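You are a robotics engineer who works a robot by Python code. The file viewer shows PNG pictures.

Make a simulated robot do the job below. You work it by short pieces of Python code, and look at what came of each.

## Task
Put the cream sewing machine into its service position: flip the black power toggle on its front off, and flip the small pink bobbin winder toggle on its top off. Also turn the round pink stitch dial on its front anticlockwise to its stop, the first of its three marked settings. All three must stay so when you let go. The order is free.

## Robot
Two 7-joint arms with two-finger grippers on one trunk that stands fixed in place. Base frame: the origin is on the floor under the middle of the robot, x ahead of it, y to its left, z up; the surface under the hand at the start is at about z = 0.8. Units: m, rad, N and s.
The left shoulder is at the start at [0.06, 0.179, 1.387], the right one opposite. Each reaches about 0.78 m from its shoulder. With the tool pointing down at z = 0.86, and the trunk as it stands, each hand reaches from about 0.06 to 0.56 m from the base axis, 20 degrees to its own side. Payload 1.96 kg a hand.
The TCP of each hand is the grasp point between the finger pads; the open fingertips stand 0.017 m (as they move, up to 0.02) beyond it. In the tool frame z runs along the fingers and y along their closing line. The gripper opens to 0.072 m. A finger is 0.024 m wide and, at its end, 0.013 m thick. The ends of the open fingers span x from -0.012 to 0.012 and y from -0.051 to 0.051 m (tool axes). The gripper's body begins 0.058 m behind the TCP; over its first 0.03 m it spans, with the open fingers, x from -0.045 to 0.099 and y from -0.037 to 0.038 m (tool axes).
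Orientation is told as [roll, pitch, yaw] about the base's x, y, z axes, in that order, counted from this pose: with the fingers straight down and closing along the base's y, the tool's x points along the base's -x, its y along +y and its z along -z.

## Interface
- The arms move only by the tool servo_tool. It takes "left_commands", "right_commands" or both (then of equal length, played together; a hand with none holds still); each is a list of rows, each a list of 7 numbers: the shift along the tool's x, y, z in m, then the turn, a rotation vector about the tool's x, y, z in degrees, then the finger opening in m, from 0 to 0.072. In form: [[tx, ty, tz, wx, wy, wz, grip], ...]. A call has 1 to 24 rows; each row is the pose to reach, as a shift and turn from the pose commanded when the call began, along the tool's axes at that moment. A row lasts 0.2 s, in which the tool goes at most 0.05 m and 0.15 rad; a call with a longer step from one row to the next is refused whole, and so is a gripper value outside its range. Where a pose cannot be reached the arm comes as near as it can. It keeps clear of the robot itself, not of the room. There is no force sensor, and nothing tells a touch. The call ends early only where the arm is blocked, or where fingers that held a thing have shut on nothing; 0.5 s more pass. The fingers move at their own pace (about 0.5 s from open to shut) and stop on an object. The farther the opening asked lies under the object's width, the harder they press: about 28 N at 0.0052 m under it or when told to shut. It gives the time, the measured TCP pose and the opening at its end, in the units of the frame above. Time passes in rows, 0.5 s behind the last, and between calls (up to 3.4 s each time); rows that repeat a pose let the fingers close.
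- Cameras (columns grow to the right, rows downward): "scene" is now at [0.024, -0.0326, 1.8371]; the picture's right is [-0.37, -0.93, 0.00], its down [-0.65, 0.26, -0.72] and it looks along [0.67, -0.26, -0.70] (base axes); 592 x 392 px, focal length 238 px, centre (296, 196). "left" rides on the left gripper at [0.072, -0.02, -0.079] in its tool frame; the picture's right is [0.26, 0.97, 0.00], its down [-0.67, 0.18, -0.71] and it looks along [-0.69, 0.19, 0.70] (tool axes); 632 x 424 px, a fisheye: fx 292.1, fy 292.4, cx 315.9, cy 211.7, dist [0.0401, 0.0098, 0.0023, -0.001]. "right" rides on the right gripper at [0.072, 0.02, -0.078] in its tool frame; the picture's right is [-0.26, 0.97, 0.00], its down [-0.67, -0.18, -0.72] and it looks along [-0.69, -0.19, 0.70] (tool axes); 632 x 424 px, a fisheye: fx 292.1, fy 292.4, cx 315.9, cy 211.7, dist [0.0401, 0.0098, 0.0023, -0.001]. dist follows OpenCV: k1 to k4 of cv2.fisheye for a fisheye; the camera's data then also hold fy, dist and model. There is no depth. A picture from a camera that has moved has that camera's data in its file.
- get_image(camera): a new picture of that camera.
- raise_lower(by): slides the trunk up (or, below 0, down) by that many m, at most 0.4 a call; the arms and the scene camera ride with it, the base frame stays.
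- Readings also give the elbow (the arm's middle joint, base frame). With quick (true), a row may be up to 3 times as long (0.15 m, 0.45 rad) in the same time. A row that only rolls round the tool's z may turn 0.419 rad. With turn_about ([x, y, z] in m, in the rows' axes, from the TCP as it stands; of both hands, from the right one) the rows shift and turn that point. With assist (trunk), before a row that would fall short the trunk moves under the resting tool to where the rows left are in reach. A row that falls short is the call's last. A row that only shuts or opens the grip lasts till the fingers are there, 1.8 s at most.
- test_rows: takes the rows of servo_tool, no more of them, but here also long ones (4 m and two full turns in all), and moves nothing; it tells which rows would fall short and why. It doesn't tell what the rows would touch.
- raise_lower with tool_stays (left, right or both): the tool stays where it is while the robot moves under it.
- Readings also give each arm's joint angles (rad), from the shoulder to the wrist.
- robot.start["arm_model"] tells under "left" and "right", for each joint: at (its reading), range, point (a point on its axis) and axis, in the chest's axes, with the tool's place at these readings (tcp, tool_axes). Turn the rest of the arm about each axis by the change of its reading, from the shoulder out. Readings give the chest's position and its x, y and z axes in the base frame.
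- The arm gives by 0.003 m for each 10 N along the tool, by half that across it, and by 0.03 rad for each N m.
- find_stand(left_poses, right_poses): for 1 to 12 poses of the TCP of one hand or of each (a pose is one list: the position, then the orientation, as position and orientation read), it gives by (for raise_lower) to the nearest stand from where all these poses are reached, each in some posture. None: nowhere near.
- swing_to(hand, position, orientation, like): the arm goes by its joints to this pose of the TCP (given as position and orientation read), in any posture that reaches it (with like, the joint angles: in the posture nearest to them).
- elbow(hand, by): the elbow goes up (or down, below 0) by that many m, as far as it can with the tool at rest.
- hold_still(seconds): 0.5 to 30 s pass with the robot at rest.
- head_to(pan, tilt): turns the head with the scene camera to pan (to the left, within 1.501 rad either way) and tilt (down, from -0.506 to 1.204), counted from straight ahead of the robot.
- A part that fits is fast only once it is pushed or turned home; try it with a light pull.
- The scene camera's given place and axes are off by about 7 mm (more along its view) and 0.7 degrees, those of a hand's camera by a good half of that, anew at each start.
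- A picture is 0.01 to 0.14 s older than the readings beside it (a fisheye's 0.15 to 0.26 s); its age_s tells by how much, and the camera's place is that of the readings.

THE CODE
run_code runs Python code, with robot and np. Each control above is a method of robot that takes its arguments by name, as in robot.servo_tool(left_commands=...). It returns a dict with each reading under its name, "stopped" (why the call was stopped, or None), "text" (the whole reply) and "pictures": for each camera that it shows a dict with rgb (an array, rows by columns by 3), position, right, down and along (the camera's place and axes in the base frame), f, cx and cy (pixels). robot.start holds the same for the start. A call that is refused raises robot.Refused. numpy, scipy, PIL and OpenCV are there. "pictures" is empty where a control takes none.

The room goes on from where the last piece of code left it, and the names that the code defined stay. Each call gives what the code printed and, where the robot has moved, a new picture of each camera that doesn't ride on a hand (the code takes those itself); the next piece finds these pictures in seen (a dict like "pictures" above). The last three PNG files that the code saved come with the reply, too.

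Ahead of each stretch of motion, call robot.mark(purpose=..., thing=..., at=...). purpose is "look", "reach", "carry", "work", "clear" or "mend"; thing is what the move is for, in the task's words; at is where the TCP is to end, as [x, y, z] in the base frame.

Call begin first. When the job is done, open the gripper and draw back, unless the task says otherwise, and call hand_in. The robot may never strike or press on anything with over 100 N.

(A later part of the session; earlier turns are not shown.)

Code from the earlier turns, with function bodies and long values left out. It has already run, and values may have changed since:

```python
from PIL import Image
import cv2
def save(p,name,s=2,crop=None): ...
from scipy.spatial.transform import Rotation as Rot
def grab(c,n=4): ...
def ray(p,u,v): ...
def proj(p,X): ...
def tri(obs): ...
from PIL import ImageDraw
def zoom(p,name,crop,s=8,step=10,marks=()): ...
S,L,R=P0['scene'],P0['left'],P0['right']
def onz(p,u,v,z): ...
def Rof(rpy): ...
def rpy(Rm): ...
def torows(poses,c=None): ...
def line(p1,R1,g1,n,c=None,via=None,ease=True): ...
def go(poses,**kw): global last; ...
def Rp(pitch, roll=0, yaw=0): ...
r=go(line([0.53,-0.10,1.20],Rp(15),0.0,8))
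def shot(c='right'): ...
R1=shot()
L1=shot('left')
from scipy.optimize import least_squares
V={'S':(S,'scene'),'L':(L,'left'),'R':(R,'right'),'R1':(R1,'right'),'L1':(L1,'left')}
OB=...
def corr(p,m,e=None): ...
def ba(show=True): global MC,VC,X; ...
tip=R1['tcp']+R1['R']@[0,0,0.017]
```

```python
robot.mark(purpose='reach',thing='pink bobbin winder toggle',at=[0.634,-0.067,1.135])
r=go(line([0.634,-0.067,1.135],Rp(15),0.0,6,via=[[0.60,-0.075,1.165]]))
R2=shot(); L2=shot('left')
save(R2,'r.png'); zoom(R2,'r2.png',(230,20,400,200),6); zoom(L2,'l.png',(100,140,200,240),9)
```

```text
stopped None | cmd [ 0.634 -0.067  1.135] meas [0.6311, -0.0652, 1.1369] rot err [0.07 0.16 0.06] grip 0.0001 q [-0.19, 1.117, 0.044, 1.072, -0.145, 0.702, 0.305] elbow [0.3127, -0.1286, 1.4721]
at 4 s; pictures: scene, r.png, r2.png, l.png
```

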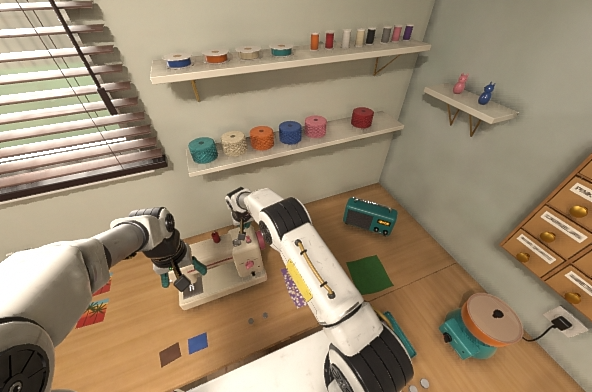

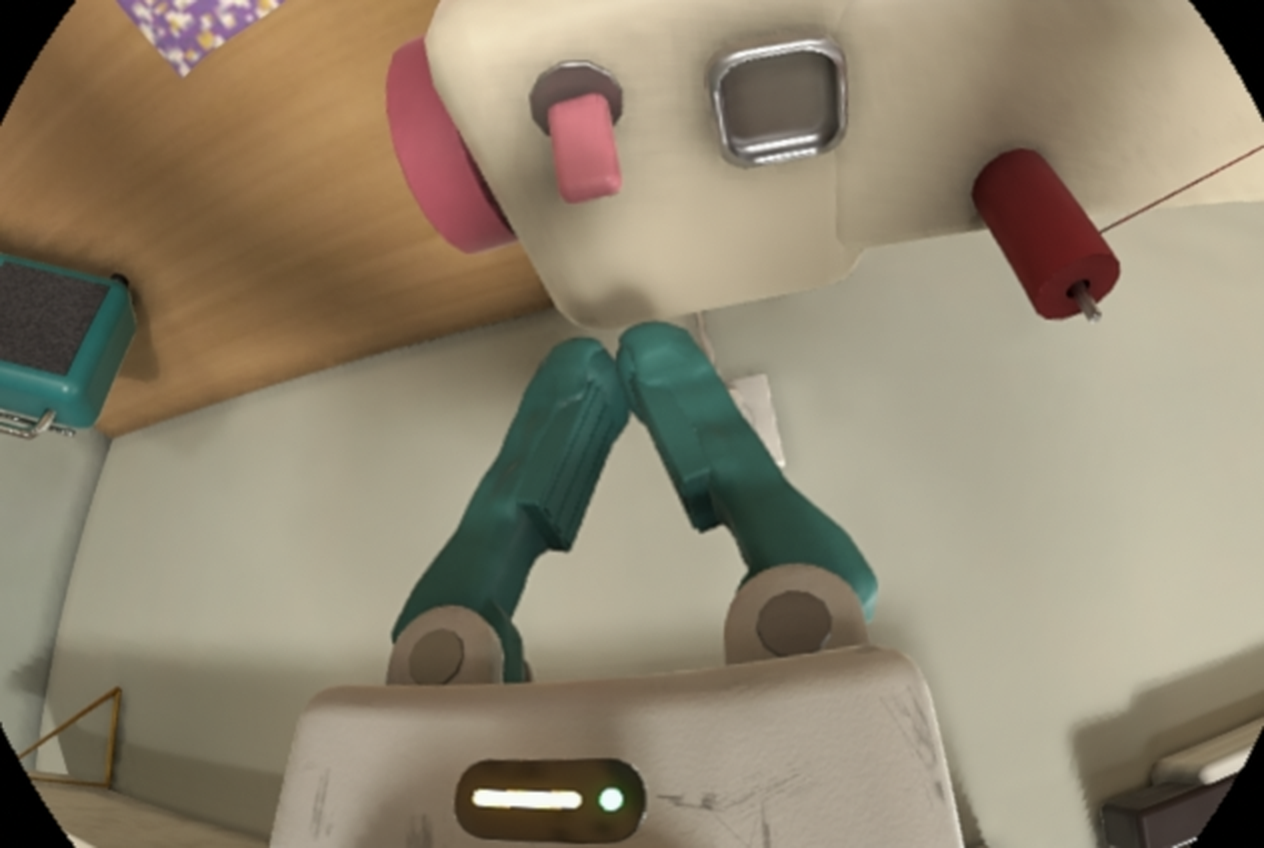

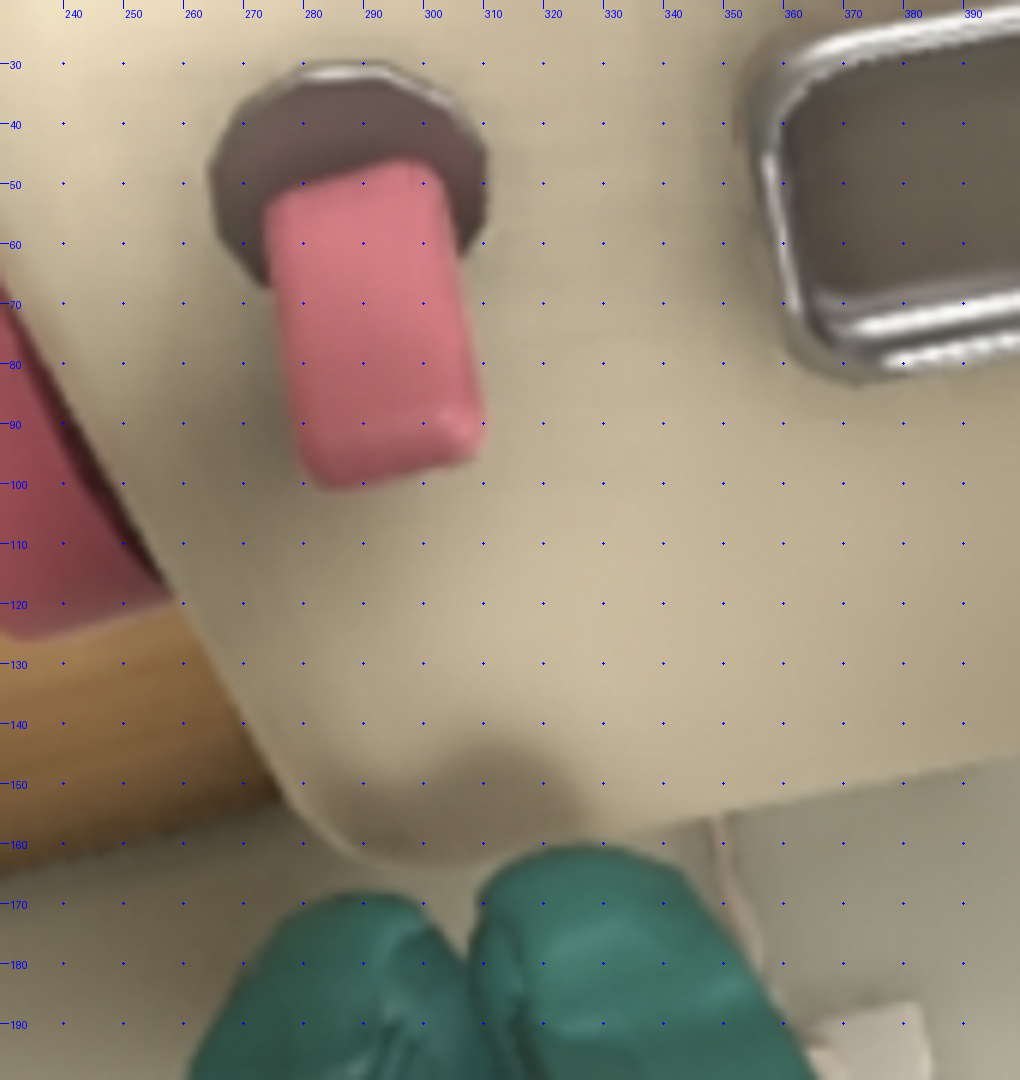

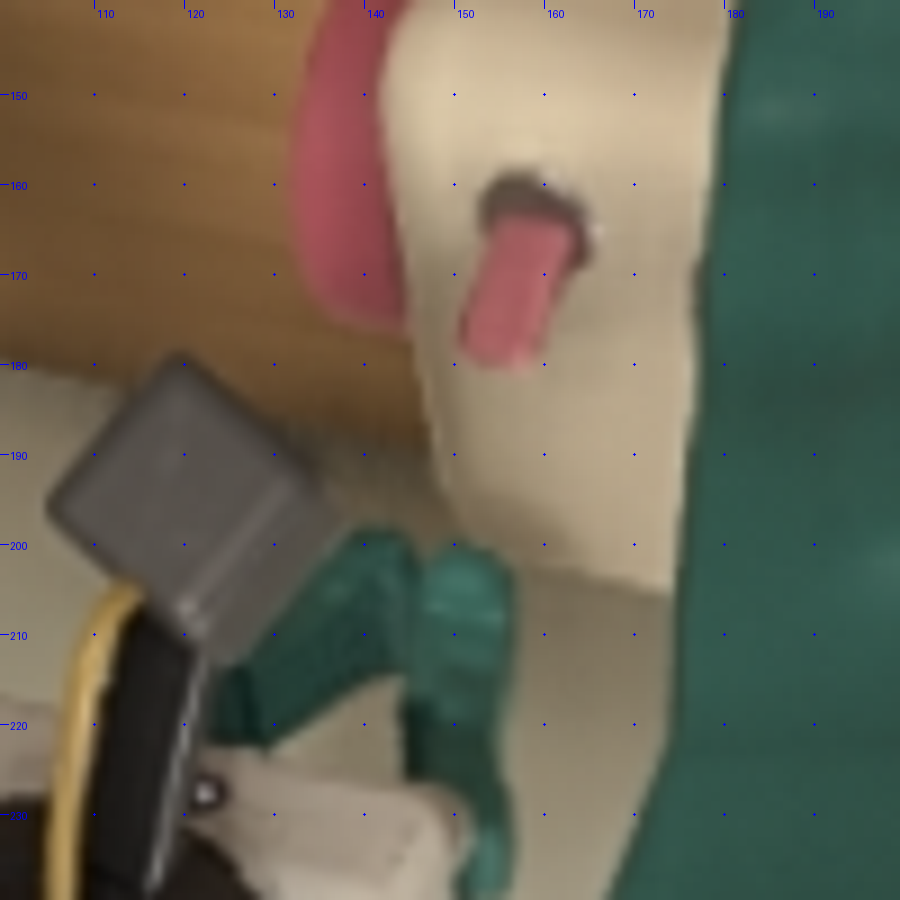

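```python
V['R2']=(R2,'right'); V['L2']=(L2,'left')
OB['pbase']['R2']=(287.4,51.5); OB['ptip']['R2']=(295,94); OB['bob']['R2']=(389.5,49)
OB['pbase']['L2']=(159.1,165); OB['ptip']['L2']=(154.8,179)
OB['spool']['R2']=(547,157.5); OB['cloth2']['R2']=(91.3,38); OB['corner']['R2']=(55.5,219)
ba()
def toolpt(v,u,w,ax,val):
    p=VC[v]; o,d=ray(p,u,w); o=p['R'].T@(o-p['tcp']); d=p['R'].T@d; return (o+d*(val-o[ax])/d[ax]).round(4)
print('crease',toolpt('R2',307.5,180,0,0.006),toolpt('R2',307.5,180,0,0.0))
print('tips',toolpt('R2',291,168,2,0.016),toolpt('R2',327,160,2,0.016))
print('discs',toolpt('R2',217.5,328,0,0.015),toolpt('R2',396.5,311,0,0.015))
for a,b,c in [('R2','L2',(146,203.5)),('R1','L1',(85,171))]:
    Y,e=tri([(VC[a],307.5,180),(VC[b],*c)]); print(Y,e,VC[a]['R'].T@(Y-VC[a]['tcp']))
print(R2['tcp'],R2['R'].T@(R2['position']-R2['tcp']))
```

```text
cost 8.28793325907251
scene [0.15 0.22 0.26] [ 2.1 -3.4 -1.5]
left [-0.24 -0.01 -0.11] [-2.3  2.7  1.5]
right [ 0.08  0.08 -0.11] [ 0.8 -4.5 -3.4]
lamp [ 0.5696 -0.0814  0.9205] [3.3 3.  4.8] 0.3
labR [ 0.569  -0.0749  0.9846] [3.2 2.9 4.3] 0.2
labM [ 0.5696 -0.0463  0.9965] [4.1 2.9 6.3] 0.1
labL [ 0.5709 -0.0164  0.981 ] [4.2 3.1 6.7] 0.2
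btip [ 0.5472 -0.0514  0.8999] [3.4 3.  5. ] 0.1
bbase [ 0.5691 -0.0509  0.8913] [3.5 3.  5.1] 0.1
fin [ 0.5488 -0.0319  0.9631] [3.3 2.9 4.4] 0.1
finR [ 0.5484 -0.0611  0.9795] [3.1 2.9 4.2] 0.2
pbase [ 0.6018 -0.0663  1.0691] [2.9 2.8 3.4] 0.2
ptip [ 0.612  -0.0661  1.0895] [3.  2.8 3.4] 0.2
bob [ 0.6102 -0.0209  1.0736] [3.1 2.8 3.7] 0.3
green [0.5748 0.2017 0.9765] [3.6 3.6 4.7] 0.3
stripe [0.5778 0.1739 1.0341] [3.4 3.2 4. ] 0.3
cloth [ 0.5858 -0.1786  0.8015] [3.7 3.4 6.1] 0.5
cloth2 [ 0.5943 -0.3723  0.8014] [3.5 4.  5.4] 0.2
spool [0.6539 0.0508 1.1181] [3.9 3.6 3.5] 0.4
coin [0.4122 0.0095 0.8061] [3.2 3.2 5.9] 0.1
corner [ 0.9429 -0.9926  0.8   ] [ 8.1 12.4  9. ] 0.2
crease [ 0.006  -0.0016  0.0112] [ 0.     -0.0036  0.0189]
tips [ 0.0101 -0.0075  0.016 ] [0.0101 0.0075 0.016 ]
discs [ 0.015  -0.0217 -0.0518] [ 0.015   0.0229 -0.0518]
[ 0.6249 -0.066   1.1269] [array([ 0. , -0.2]), array([-0. ,  0.1])] [ 0.00855357 -0.00079812  0.00807957]
[ 0.5244 -0.0993  1.187 ] [array([ 0.1, -1.7]), array([-0.3,  0.6])] [ 7.04562989e-03 -9.06839571e-05  1.28160398e-02]
[ 0.6311 -0.0652  1.1369] [ 0.07082284  0.01903169 -0.07950906]
at 4 s; pictures: none, as the robot has not moved
```

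```python
robot.mark(purpose='reach',thing='pink bobbin winder toggle',at=[0.634,-0.066,1.095])
r=go(line([0.636,-0.068,1.093],Rp(15),0.0,4,via=[[0.640,-0.068,1.11]]))
R3=shot(); save(R3,'r.png',4,(200,60,430,260)); L3=shot('left'); zoom(L3,'l.png',(110,130,200,220),9)
```

```text
stopped None | cmd [ 0.636 -0.068  1.093] meas [0.6339, -0.0681, 1.0954] rot err [0.13 0.05 0.06] grip 0.0001 q [-0.192, 1.23, 0.037, 1.004, -0.147, 0.656, 0.305] elbow [0.3212, -0.1268, 1.444]
at 6 s; pictures: scene, r.png, l.png
```

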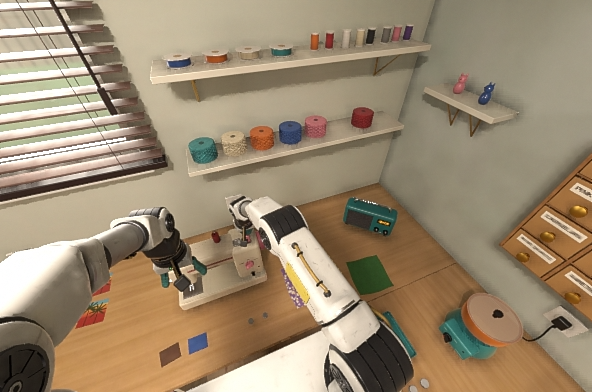

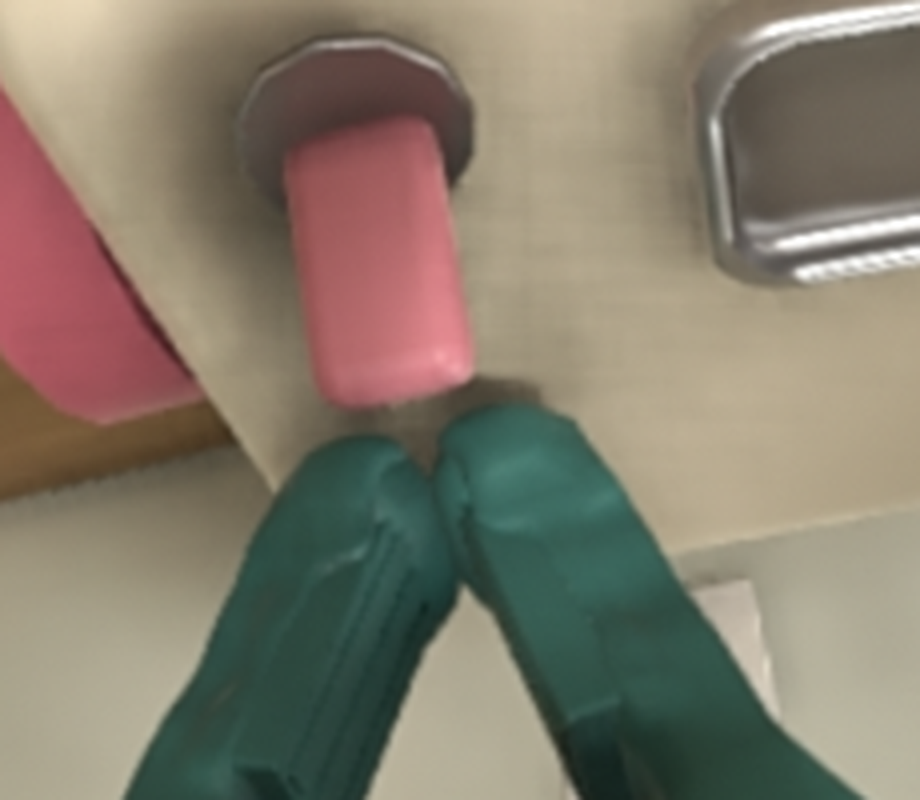

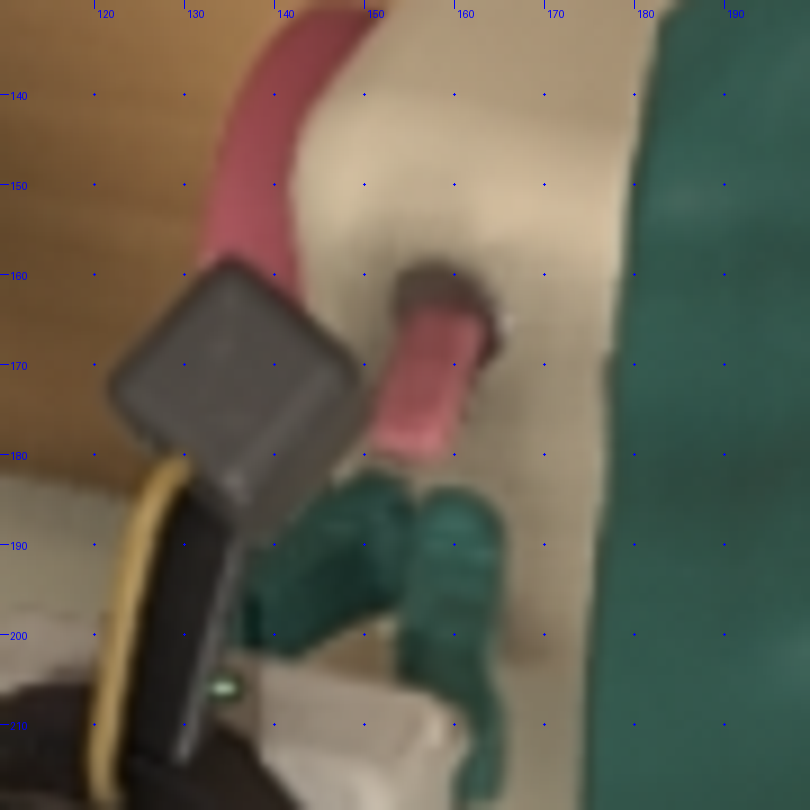

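```python
robot.mark(purpose='work',thing='pink bobbin winder toggle',at=[0.608,-0.067,1.095])
r=go(line([0.610,-0.068,1.093],Rp(15),0.0,4))
R4=shot(); save(R4,'r.png',4,(200,60,430,260)); L4=shot('left'); zoom(L4,'l.png',(110,130,200,220),9)
```

```text
stopped None | cmd [ 0.61  -0.068  1.093] meas [0.6079, -0.0672, 1.0961] rot err [ 0.07 -0.07  0.06] grip 0.0001 q [-0.206, 1.134, 0.024, 1.201, -0.15, 0.555, 0.332] elbow [0.3137, -0.1261, 1.471]
at 7 s; pictures: scene, r.png, l.png
```

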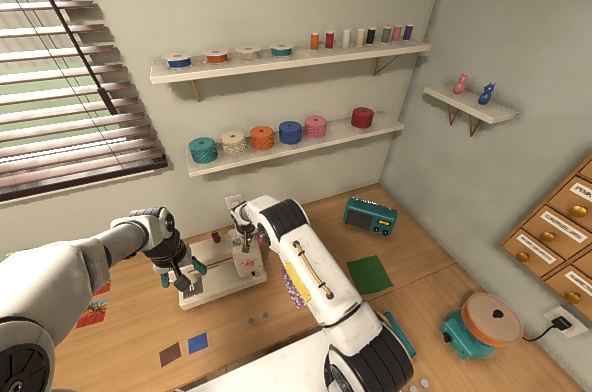

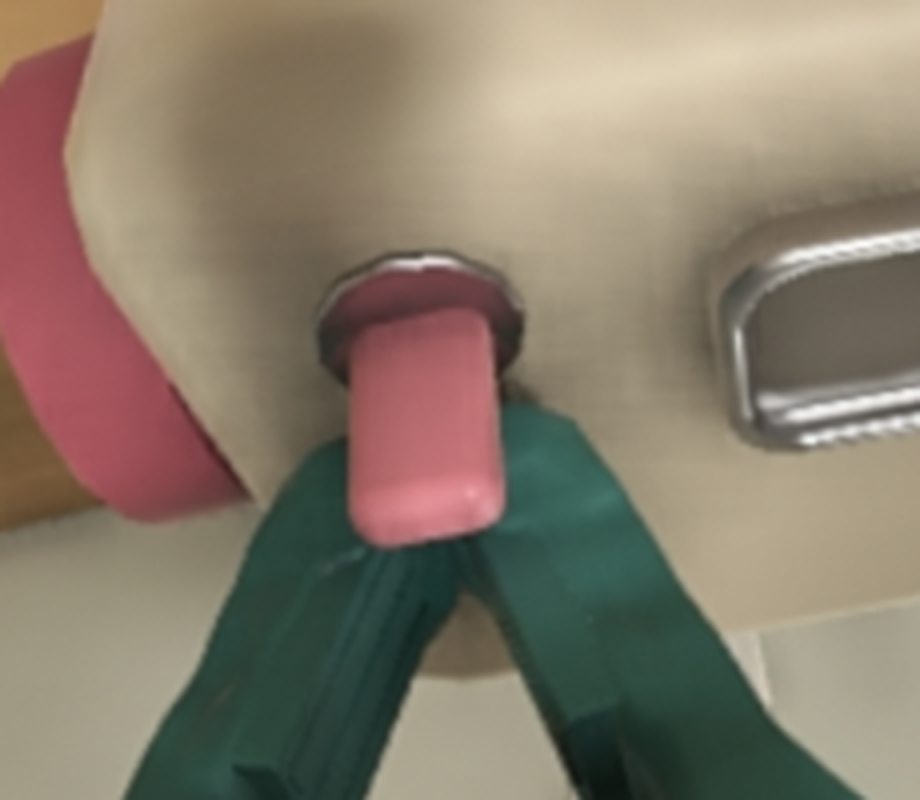

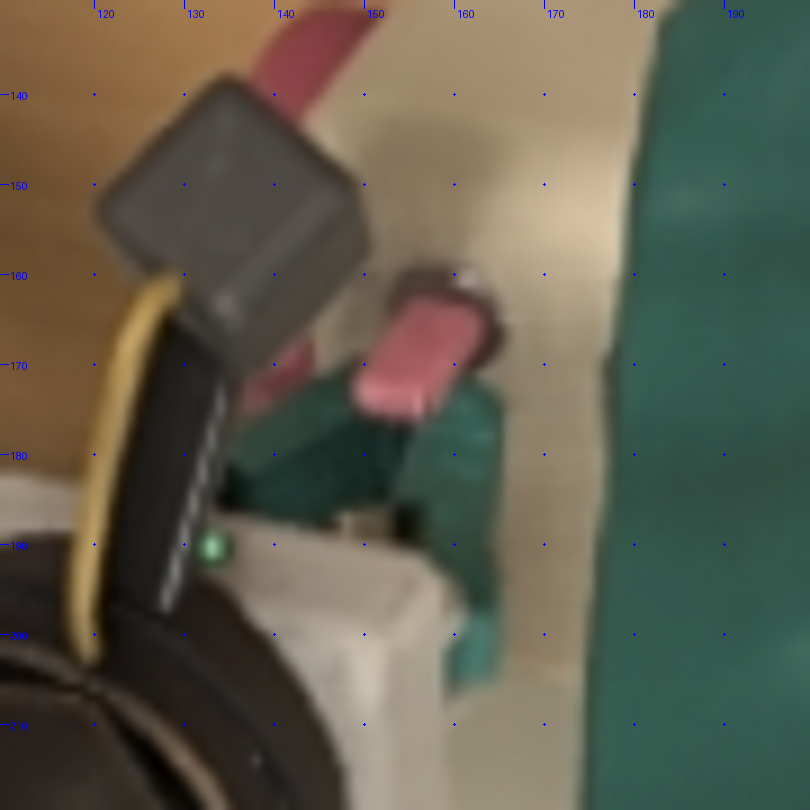

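```python
V['R3']=(R3,'right');V['R4']=(R4,'right');V['L4']=(L4,'left')
OB['pbase']['R3']=(288.5,93); OB['ptip']['R3']=(299,155)
OB['pbase']['R4']=(305,141.5);OB['pbase']['L4']=(159.1,165)
OB['ptip2']={'R4':(306.7,188),'L4':(153.4,173.4)}
ba(False)
for k in ['pbase','ptip','ptip2']: print(k,X[k].round(4))
for a in (30,25,15,5,0,-5,-10,-15,-25):
    t=X['pbase']+np.array([0,0,-0.001])+0.024*np.array([np.sin(np.radians(a)),0,np.cos(np.radians(a))]); print(a,proj(VC['R4'],t).round(1),proj(VC['L4'],t).round(1))
print(R4['R'].T@(X['ptip2']-R4['tcp']))
```

```text
pbase [ 0.6016 -0.0657  1.0679]
ptip [ 0.6118 -0.0655  1.0885]
ptip2 [ 0.597  -0.0649  1.0942]
30 [315.5 197. ] [155.3 179.5]
25 [314.5 196.7] [154.9 179. ]
15 [312.1 194.5] [154.2 177.6]
5 [309.2 190.4] [153.7 175.7]
0 [307.7 187.6] [153.6 174.6]
-5 [306.1 184.2] [153.4 173.5]
-10 [304.4 180.4] [153.4 172.2]
-15 [302.7 176.1] [153.3 170.9]
-25 [299.2 166.2] [153.4 168.1]
[ 0.01102837  0.00233692 -0.00102501]
at 7 s; pictures: none, as the robot has not moved
```

```python
robot.mark(purpose='work',thing='pink bobbin winder toggle',at=[0.601,-0.067,1.095])
r=go(line([0.603,-0.0675,1.093],Rp(15),0.0,2))
R5=shot(); save(R5,'r.png',4,(200,60,430,260)); L5=shot('left'); zoom(L5,'l.png',(110,130,200,220),9)
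def C(p,c='right'): return corr(p,MC[c])
for a in (0,-10,-15,-20,-25,-30):
    t=X['pbase']+np.array([0,0,-0.001])+0.024*np.array([np.sin(np.radians(a)),0,np.cos(np.radians(a))]); print(a,proj(C(R5),t).round(1),proj(VC['L4'],t).round(1))
print(proj(C(R5),X['pbase']))
```

```text
stopped None | cmd [ 0.603  -0.0675  1.093 ] meas [0.608, -0.0675, 1.0959] rot err [ 0.19 -0.35  0.28] grip 0.0001 q [-0.213, 1.108, 0.016, 1.244, -0.152, 0.527, 0.344] elbow [0.3118, -0.1231, 1.4738]
0 [313.6 192.6] [153.6 174.6]
-10 [310.5 185.7] [153.4 172.2]
-15 [308.8 181.5] [153.3 170.9]
-20 [307.2 177. ] [153.4 169.5]
-25 [305.5 172. ] [153.4 168.1]
-30 [303.8 166.6] [153.6 166.7]
[310.12047843 146.38015171]
at 7 s; pictures: scene, r.png, l.png
```

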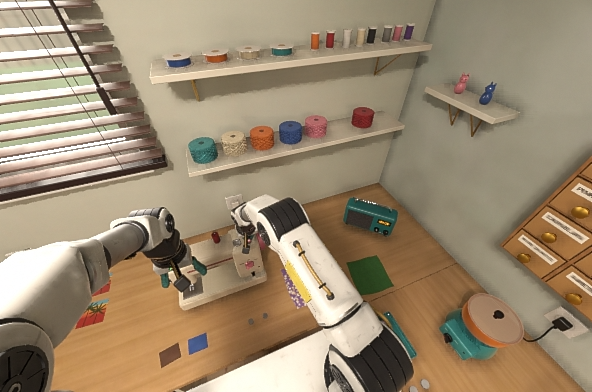

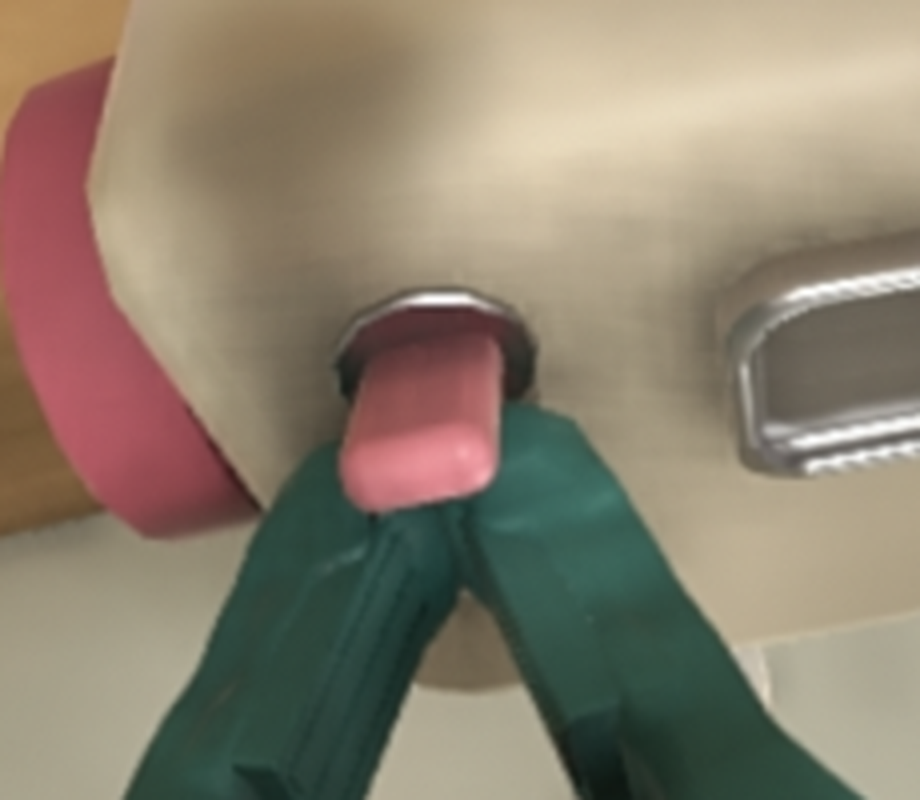

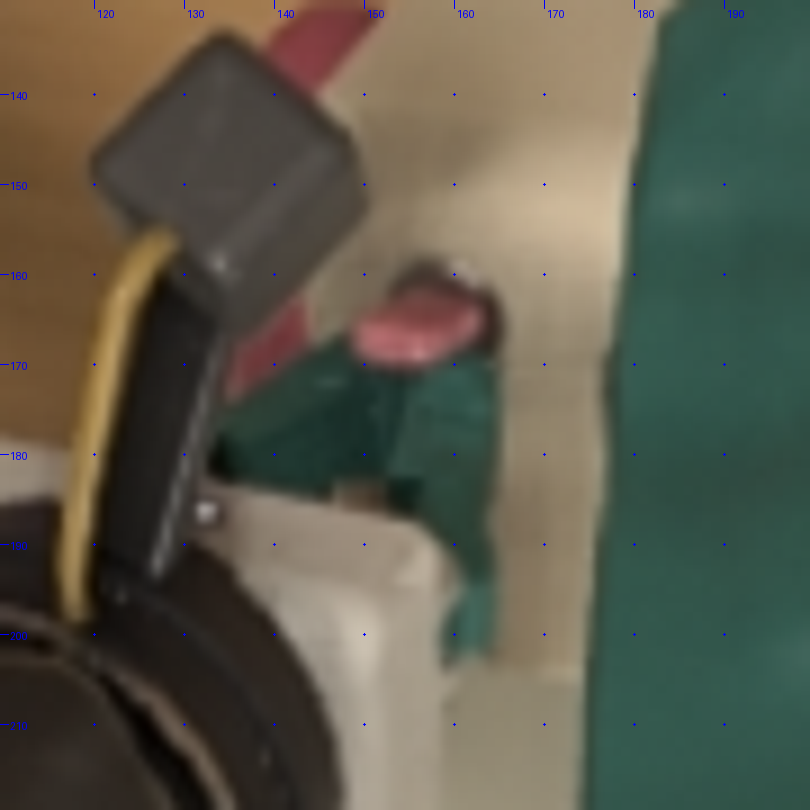

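```python
robot.mark(purpose='clear',thing='pink bobbin winder toggle',at=[0.602,-0.067,1.132])
r=go(line([0.602,-0.067,1.132],Rp(19),0.0,3,via=[[0.610,-0.0675,1.11]]))
R6=shot(); L6=shot('left')
a=line([0.495,-0.047,0.972],Rp(90,60),0.04,15,via=[[0.52,-0.06,1.15],[0.485,-0.05,1.07]])
t=robot.test_rows(right_commands=torows(a))['text']; print(t)
if 'every row' in t:
    robot.mark(purpose='reach',thing='pink stitch dial',at=[0.495,-0.047,0.972])
    r=go(a)
R7=shot(); L7=shot('left'); save(R7,'r.png'); zoom(L7,'l.png',(90,20,260,200),5); save(R6,'r6.png',3,(200,20,430,260))
```

```text
stopped None | cmd [ 0.602 -0.067  1.132] meas [0.599, -0.0654, 1.1333] rot err [ 0.11  0.32 -0.  ] grip 0.0001 q [-0.236, 0.976, -0.005, 1.377, -0.161, 0.473, 0.365] elbow [0.2968, -0.1236, 1.5074]
every row is in reach
stopped None | cmd [ 0.495 -0.047  0.972] meas [0.4926, -0.0473, 0.9743] rot err [ 0.08  0.04 -0.08] grip 0.04 q [-0.323, 1.819, 0.145, 1.377, 0.286, -1.665, 0.929] elbow [0.2983, -0.0906, 1.2876]
at 12 s; pictures: scene, r.png, l.png, r6.png
```

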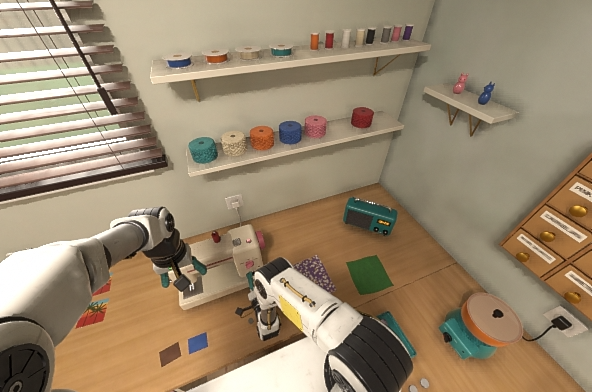

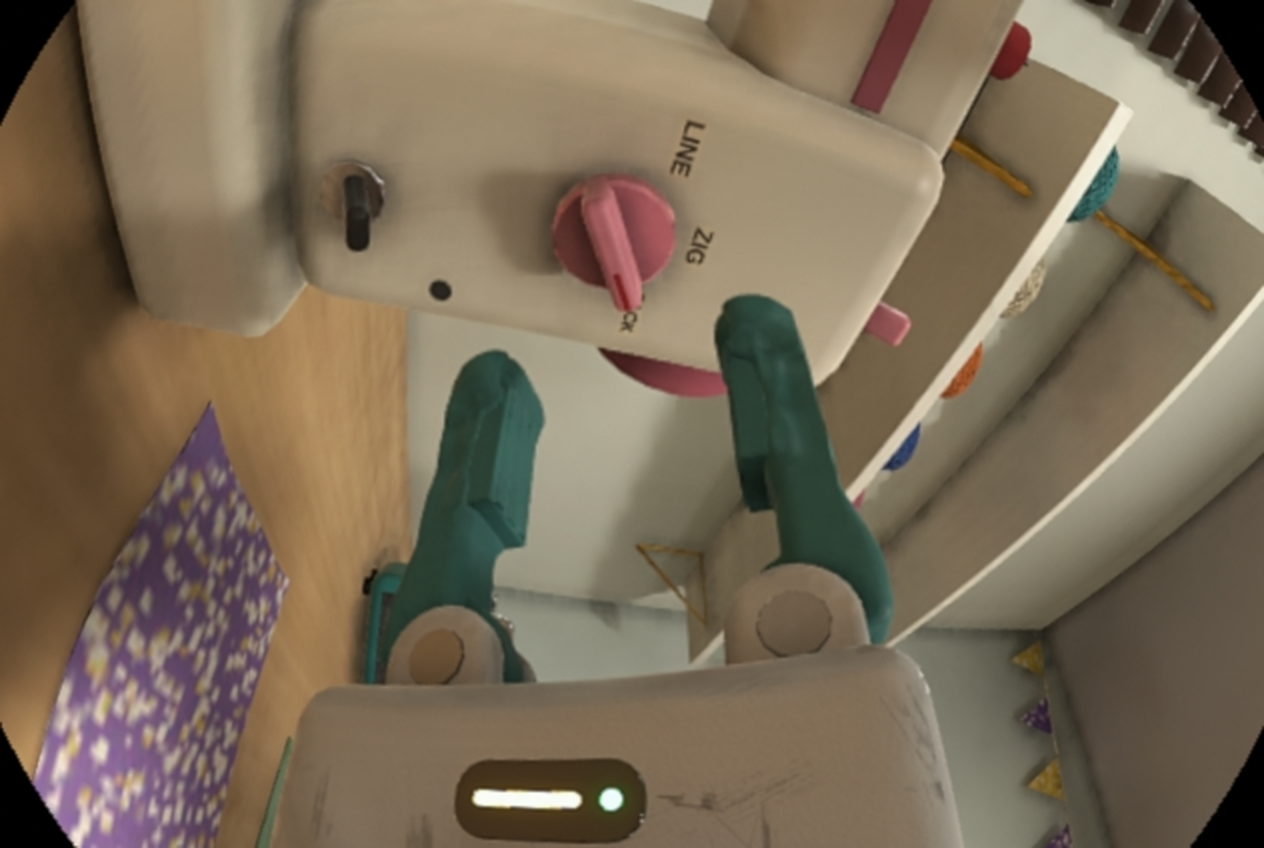

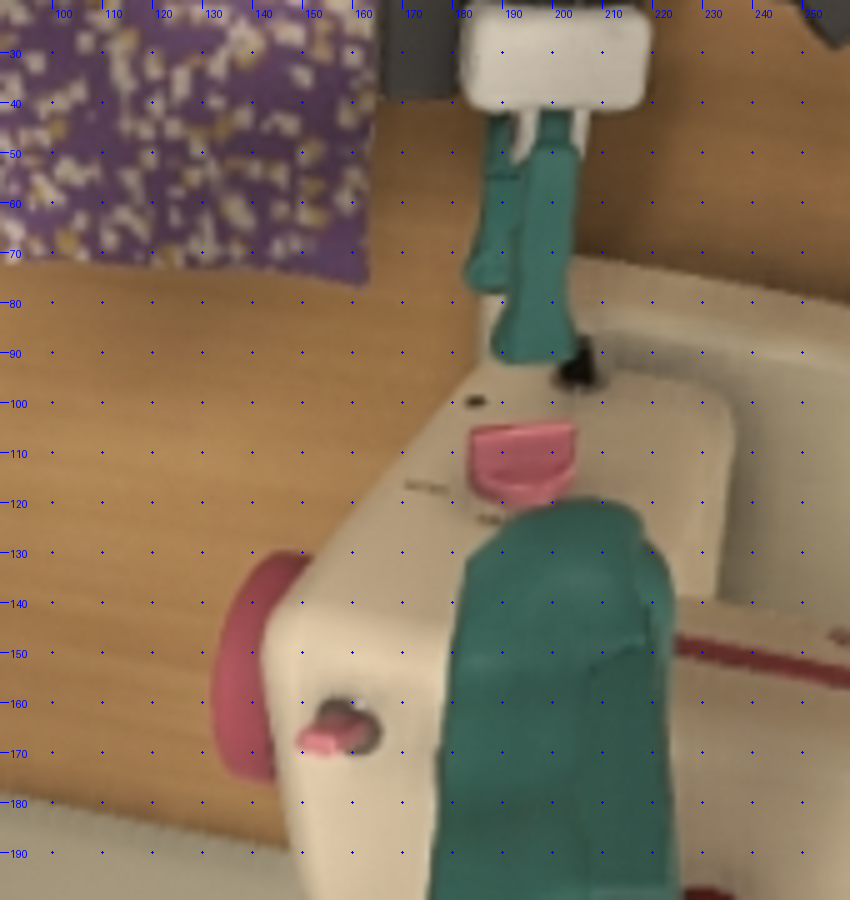

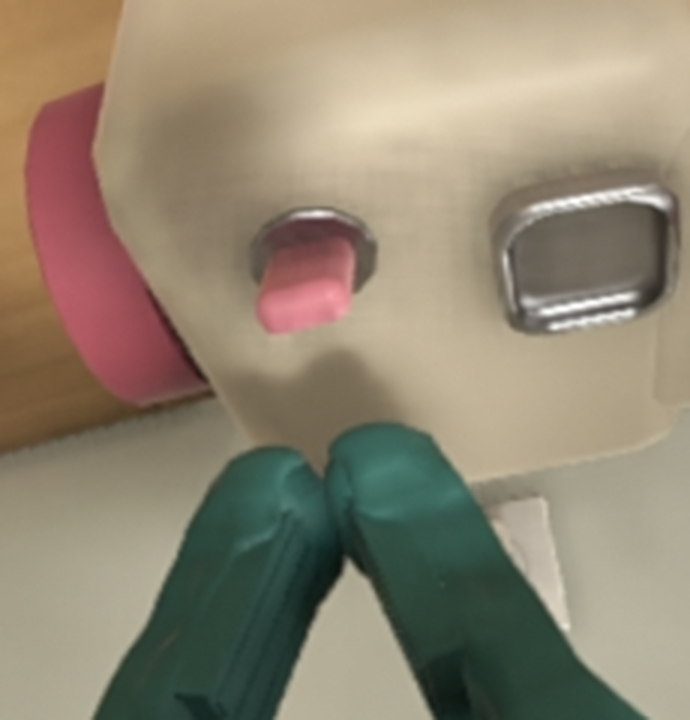

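```python
zoom(R7,'r.png',(260,50,370,180),8); zoom(R7,'r2.png',(145,65,240,160),9); zoom(L7,'l.png',(165,75,225,130),14)
```

```text
at 12 s; pictures: r.png, r2.png, l.png
```

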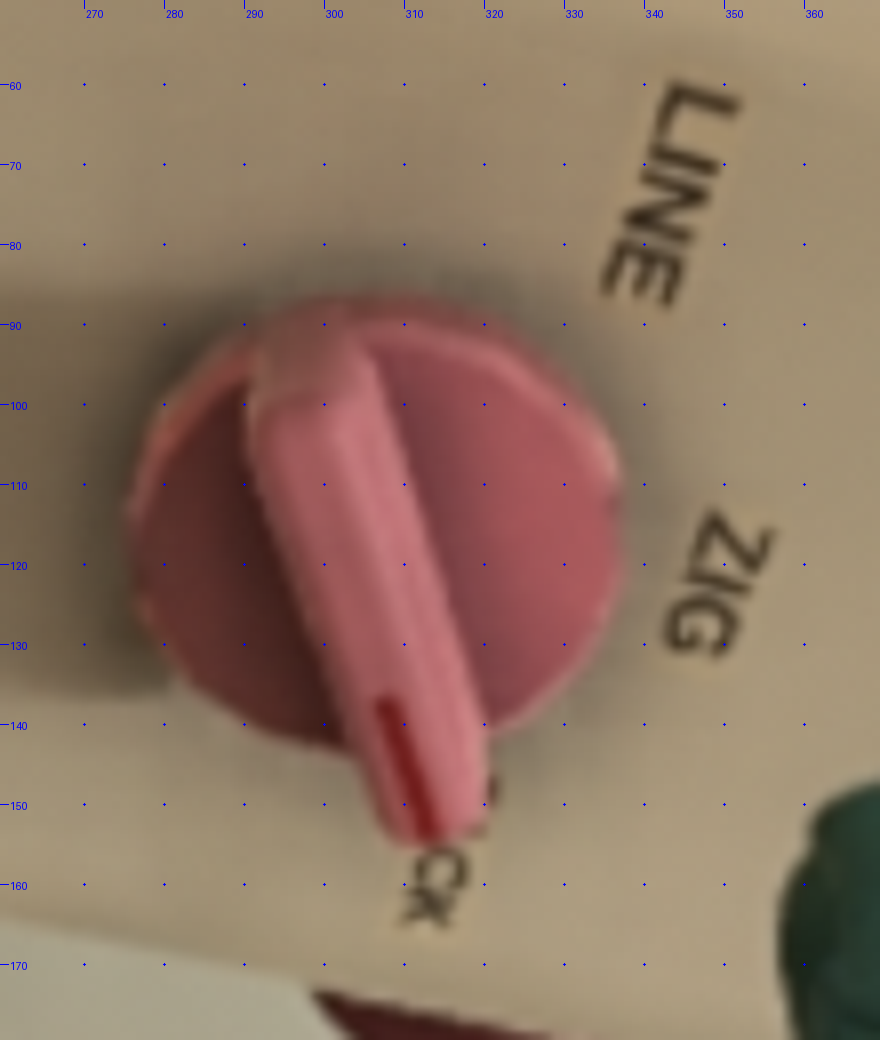

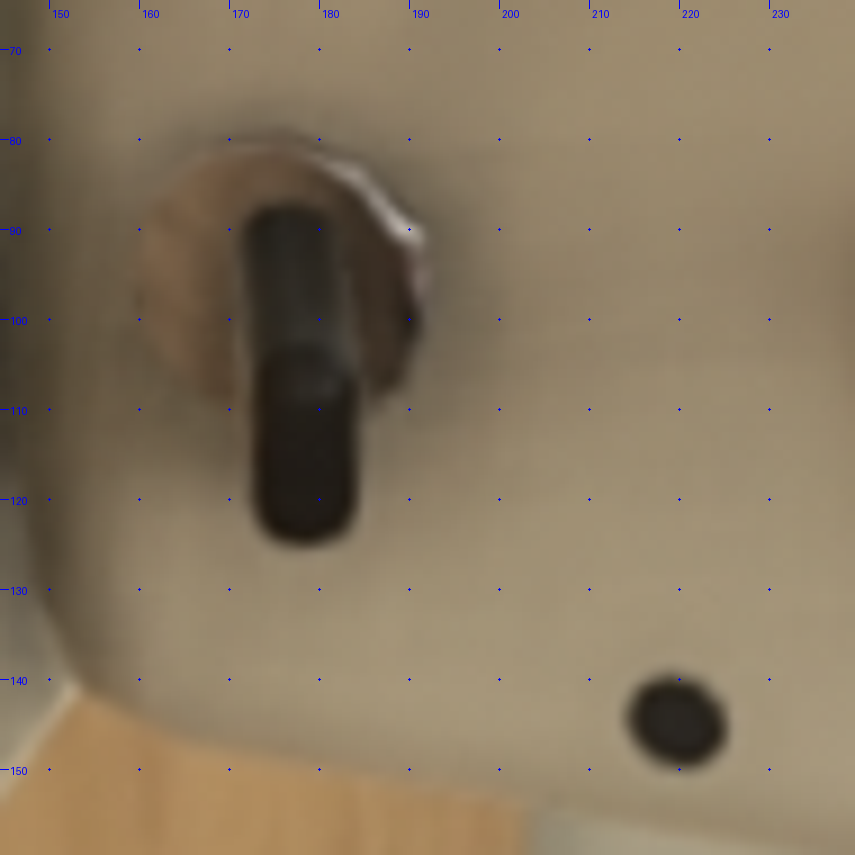

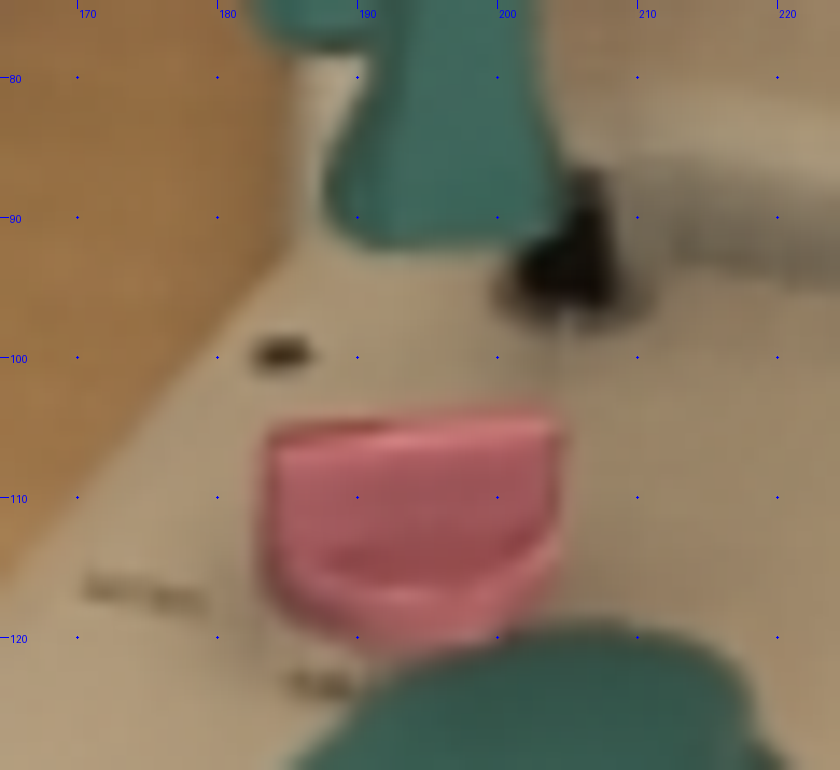

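```python
V['R7']=(R7,'right');V['L7']=(L7,'left')
OB['lamp']['R7']=(219.7,144.6);OB['lamp']['L7']=(184.6,99.8)
OB['labM']['R7']=(349,122.7);OB['labM']['L7']=(187.8,123.5)
OB['labL']['R7']=(343,73.7)
OB['btip']['R7']=(178.4,114);OB['bbase']['R7']=(175.6,96)
OB['fin']['R7']=(297,101);OB['finR']['R7']=(313.2,154)
OB['ptip3']={'R7':(450,165),'L7':(153.2,167.4)}
ba()
def onx(p,u,v,x):
    o,d=ray(p,u,v); return (o+d*(x-o[0])/d[0]).round(4)
def ortho(p,x,name,yc=-0.048,zc=0.95,h=0.09,n=900):
    ys=np.linspace(yc+h,yc-h,n); zs=np.linspace(zc+h,zc-h,n); Y,Z=np.meshgrid(ys,zs)
    uv=proj(p,np.stack([np.full_like(Y,x),Y,Z],-1)).astype(np.float32)
    im=Image.fromarray(cv2.remap(p['rgb'],uv[...,0],uv[...,1],cv2.INTER_CUBIC)); d=ImageDraw.Draw(im)
    for y in np.arange(np.ceil((yc-h)*100),(yc+h)*100)/100:
        u=(yc+h-y)/2/h*n; d.text((u-10,2),'%.2f'%y,fill='blue')
        for z in np.arange(np.ceil((zc-h)*100),(zc+h)*100)/100:
            v=(zc+h-z)/2/h*n; d.ellipse([u-1,v-1,u+1,v+1],fill='blue'); d.text((2,v-4),'%.2f'%z,fill='blue')
    im.save(name)
ortho(VC['R7'],X['labM'][0],'o1.png'); ortho(VC['R7'],X['fin'][0],'o2.png')
for x in (0.560,0.563,0.566,0.569):
    pts=np.array([onx(VC['R7'],*uv,x) for uv in [(276.5,122),(282,134),(292,141),(302,143.5),(322,140.5),(331,133),(337,121),(334,106),(322,94.5),(310,90.5),(285,98),(278,108)]])[:,1:]
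    s=least_squares(lambda c:np.linalg.norm(pts-c[:2],axis=1)-c[2],[-0.047,0.97,0.018]); print(x,s.x.round(4))
```

```text
cost 18.33526108959691
scene [0.21 0.21 0.27] [ 2.1 -4.3 -1.9]
left [-0.22 -0.09 -0.17] [-2.1  4.7  1.8]
right [ 0.11  0.1  -0.14] [ 0.8 -1.9 -2.8]
lamp [ 0.571  -0.0816  0.922 ] [1.8 2.5 2.1] 0.3
labR [ 0.5708 -0.0751  0.9854] [2.  2.4 2.7] 0.2
labM [ 0.5712 -0.0466  0.9977] [1.7 2.3 1.8] 0.2
labL [ 0.5709 -0.0179  0.9847] [1.7 2.2 1.8] 0.5
btip [ 0.5486 -0.051   0.9027] [1.9 2.4 2.2] 0.6
bbase [ 0.5704 -0.0517  0.8922] [2.  2.4 2.3] 0.3
fin [ 0.551  -0.0319  0.9634] [1.8 2.3 1.9] 0.2
finR [ 0.5507 -0.0612  0.9794] [1.7 2.3 1.9] 0.3
pbase [ 0.6035 -0.0665  1.0699] [1.9 2.3 2. ] 0.5
ptip [ 0.6136 -0.0663  1.0906] [2.  2.3 1.8] 0.2
bob [ 0.6118 -0.0211  1.0747] [2.3 2.3 2.4] 0.3
green [0.5763 0.2017 0.9775] [2.6 2.5 3.2] 0.3
stripe [0.5794 0.1739 1.0351] [2.4 2.2 2.6] 0.4
cloth [ 0.5872 -0.1788  0.8032] [2.5 2.9 4.5] 0.4
cloth2 [ 0.5957 -0.3722  0.8034] [2.3 3.6 3.8] 0.2
spool [0.6546 0.0501 1.1198] [3.4 3.2 2.6] 0.4
coin [0.4137 0.0092 0.8071] [2.  2.5 4.3] 0.1
corner [ 0.9438 -0.9907  0.8021] [ 7.2 11.7  7.4] 0.2
ptip2 [ 0.5989 -0.0657  1.0962] [3.6 2.5 2.9] 0.6
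ptip3 [ 0.5905 -0.0662  1.092 ] [1.9 2.4 1.7] 0.1
0.56 [-0.0451  0.9712  0.0169]
0.563 [-0.0466  0.9715  0.0172]
0.566 [-0.0481  0.9718  0.0175]
0.569 [-0.0497  0.9721  0.0179]
at 12 s; pictures: o1.png, o2.png
```

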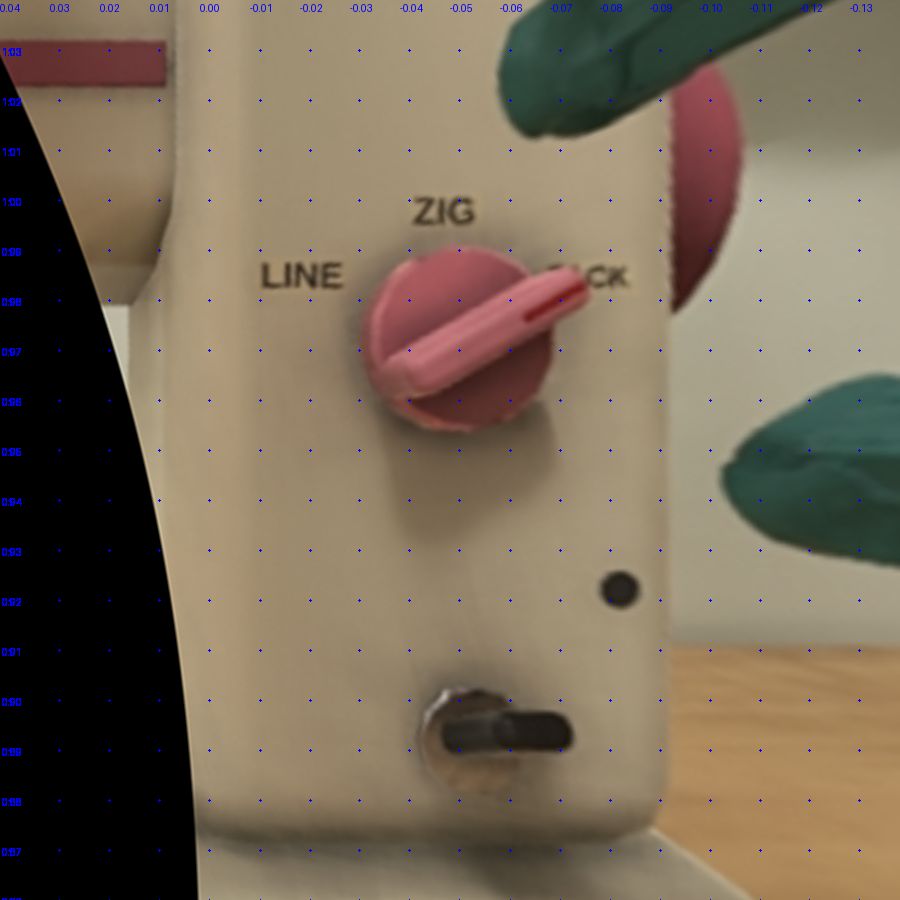

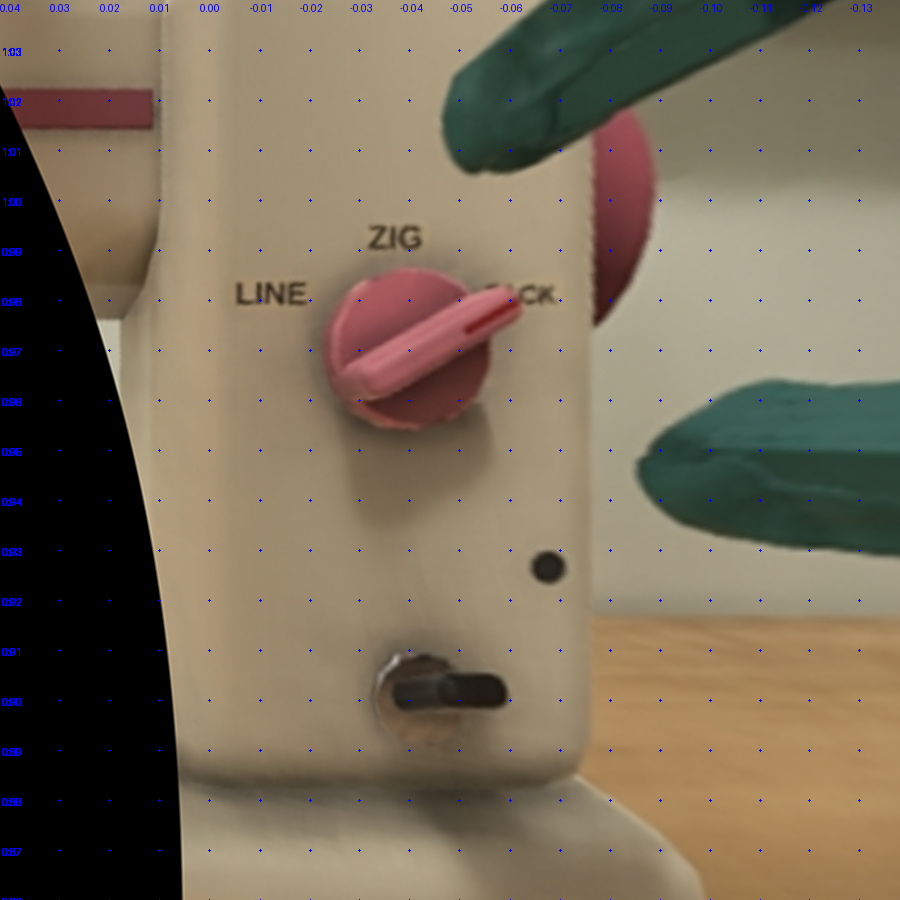

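```python
robot.mark(purpose='reach',thing='pink stitch dial',at=[0.542,-0.0466,0.9715])
r=go(line([0.5435,-0.0472,0.9695],Rp(90,60),0.022,4))
R8=shot(); L8=shot('left'); zoom(R8,'r.png',(230,90,400,240),6); zoom(L8,'l.png',(165,75,225,130),14)
```

```text
stopped None | cmd [ 0.5435 -0.0472  0.9695] meas [0.5411, -0.0451, 0.9713] rot err [-0.06 -0.21 -0.08] grip 0.0224 q [-0.304, 1.854, 0.126, 1.182, 0.271, -1.504, 0.902] elbow [0.2988, -0.1019, 1.2799]
at 13 s; pictures: scene, r.png, l.png
```

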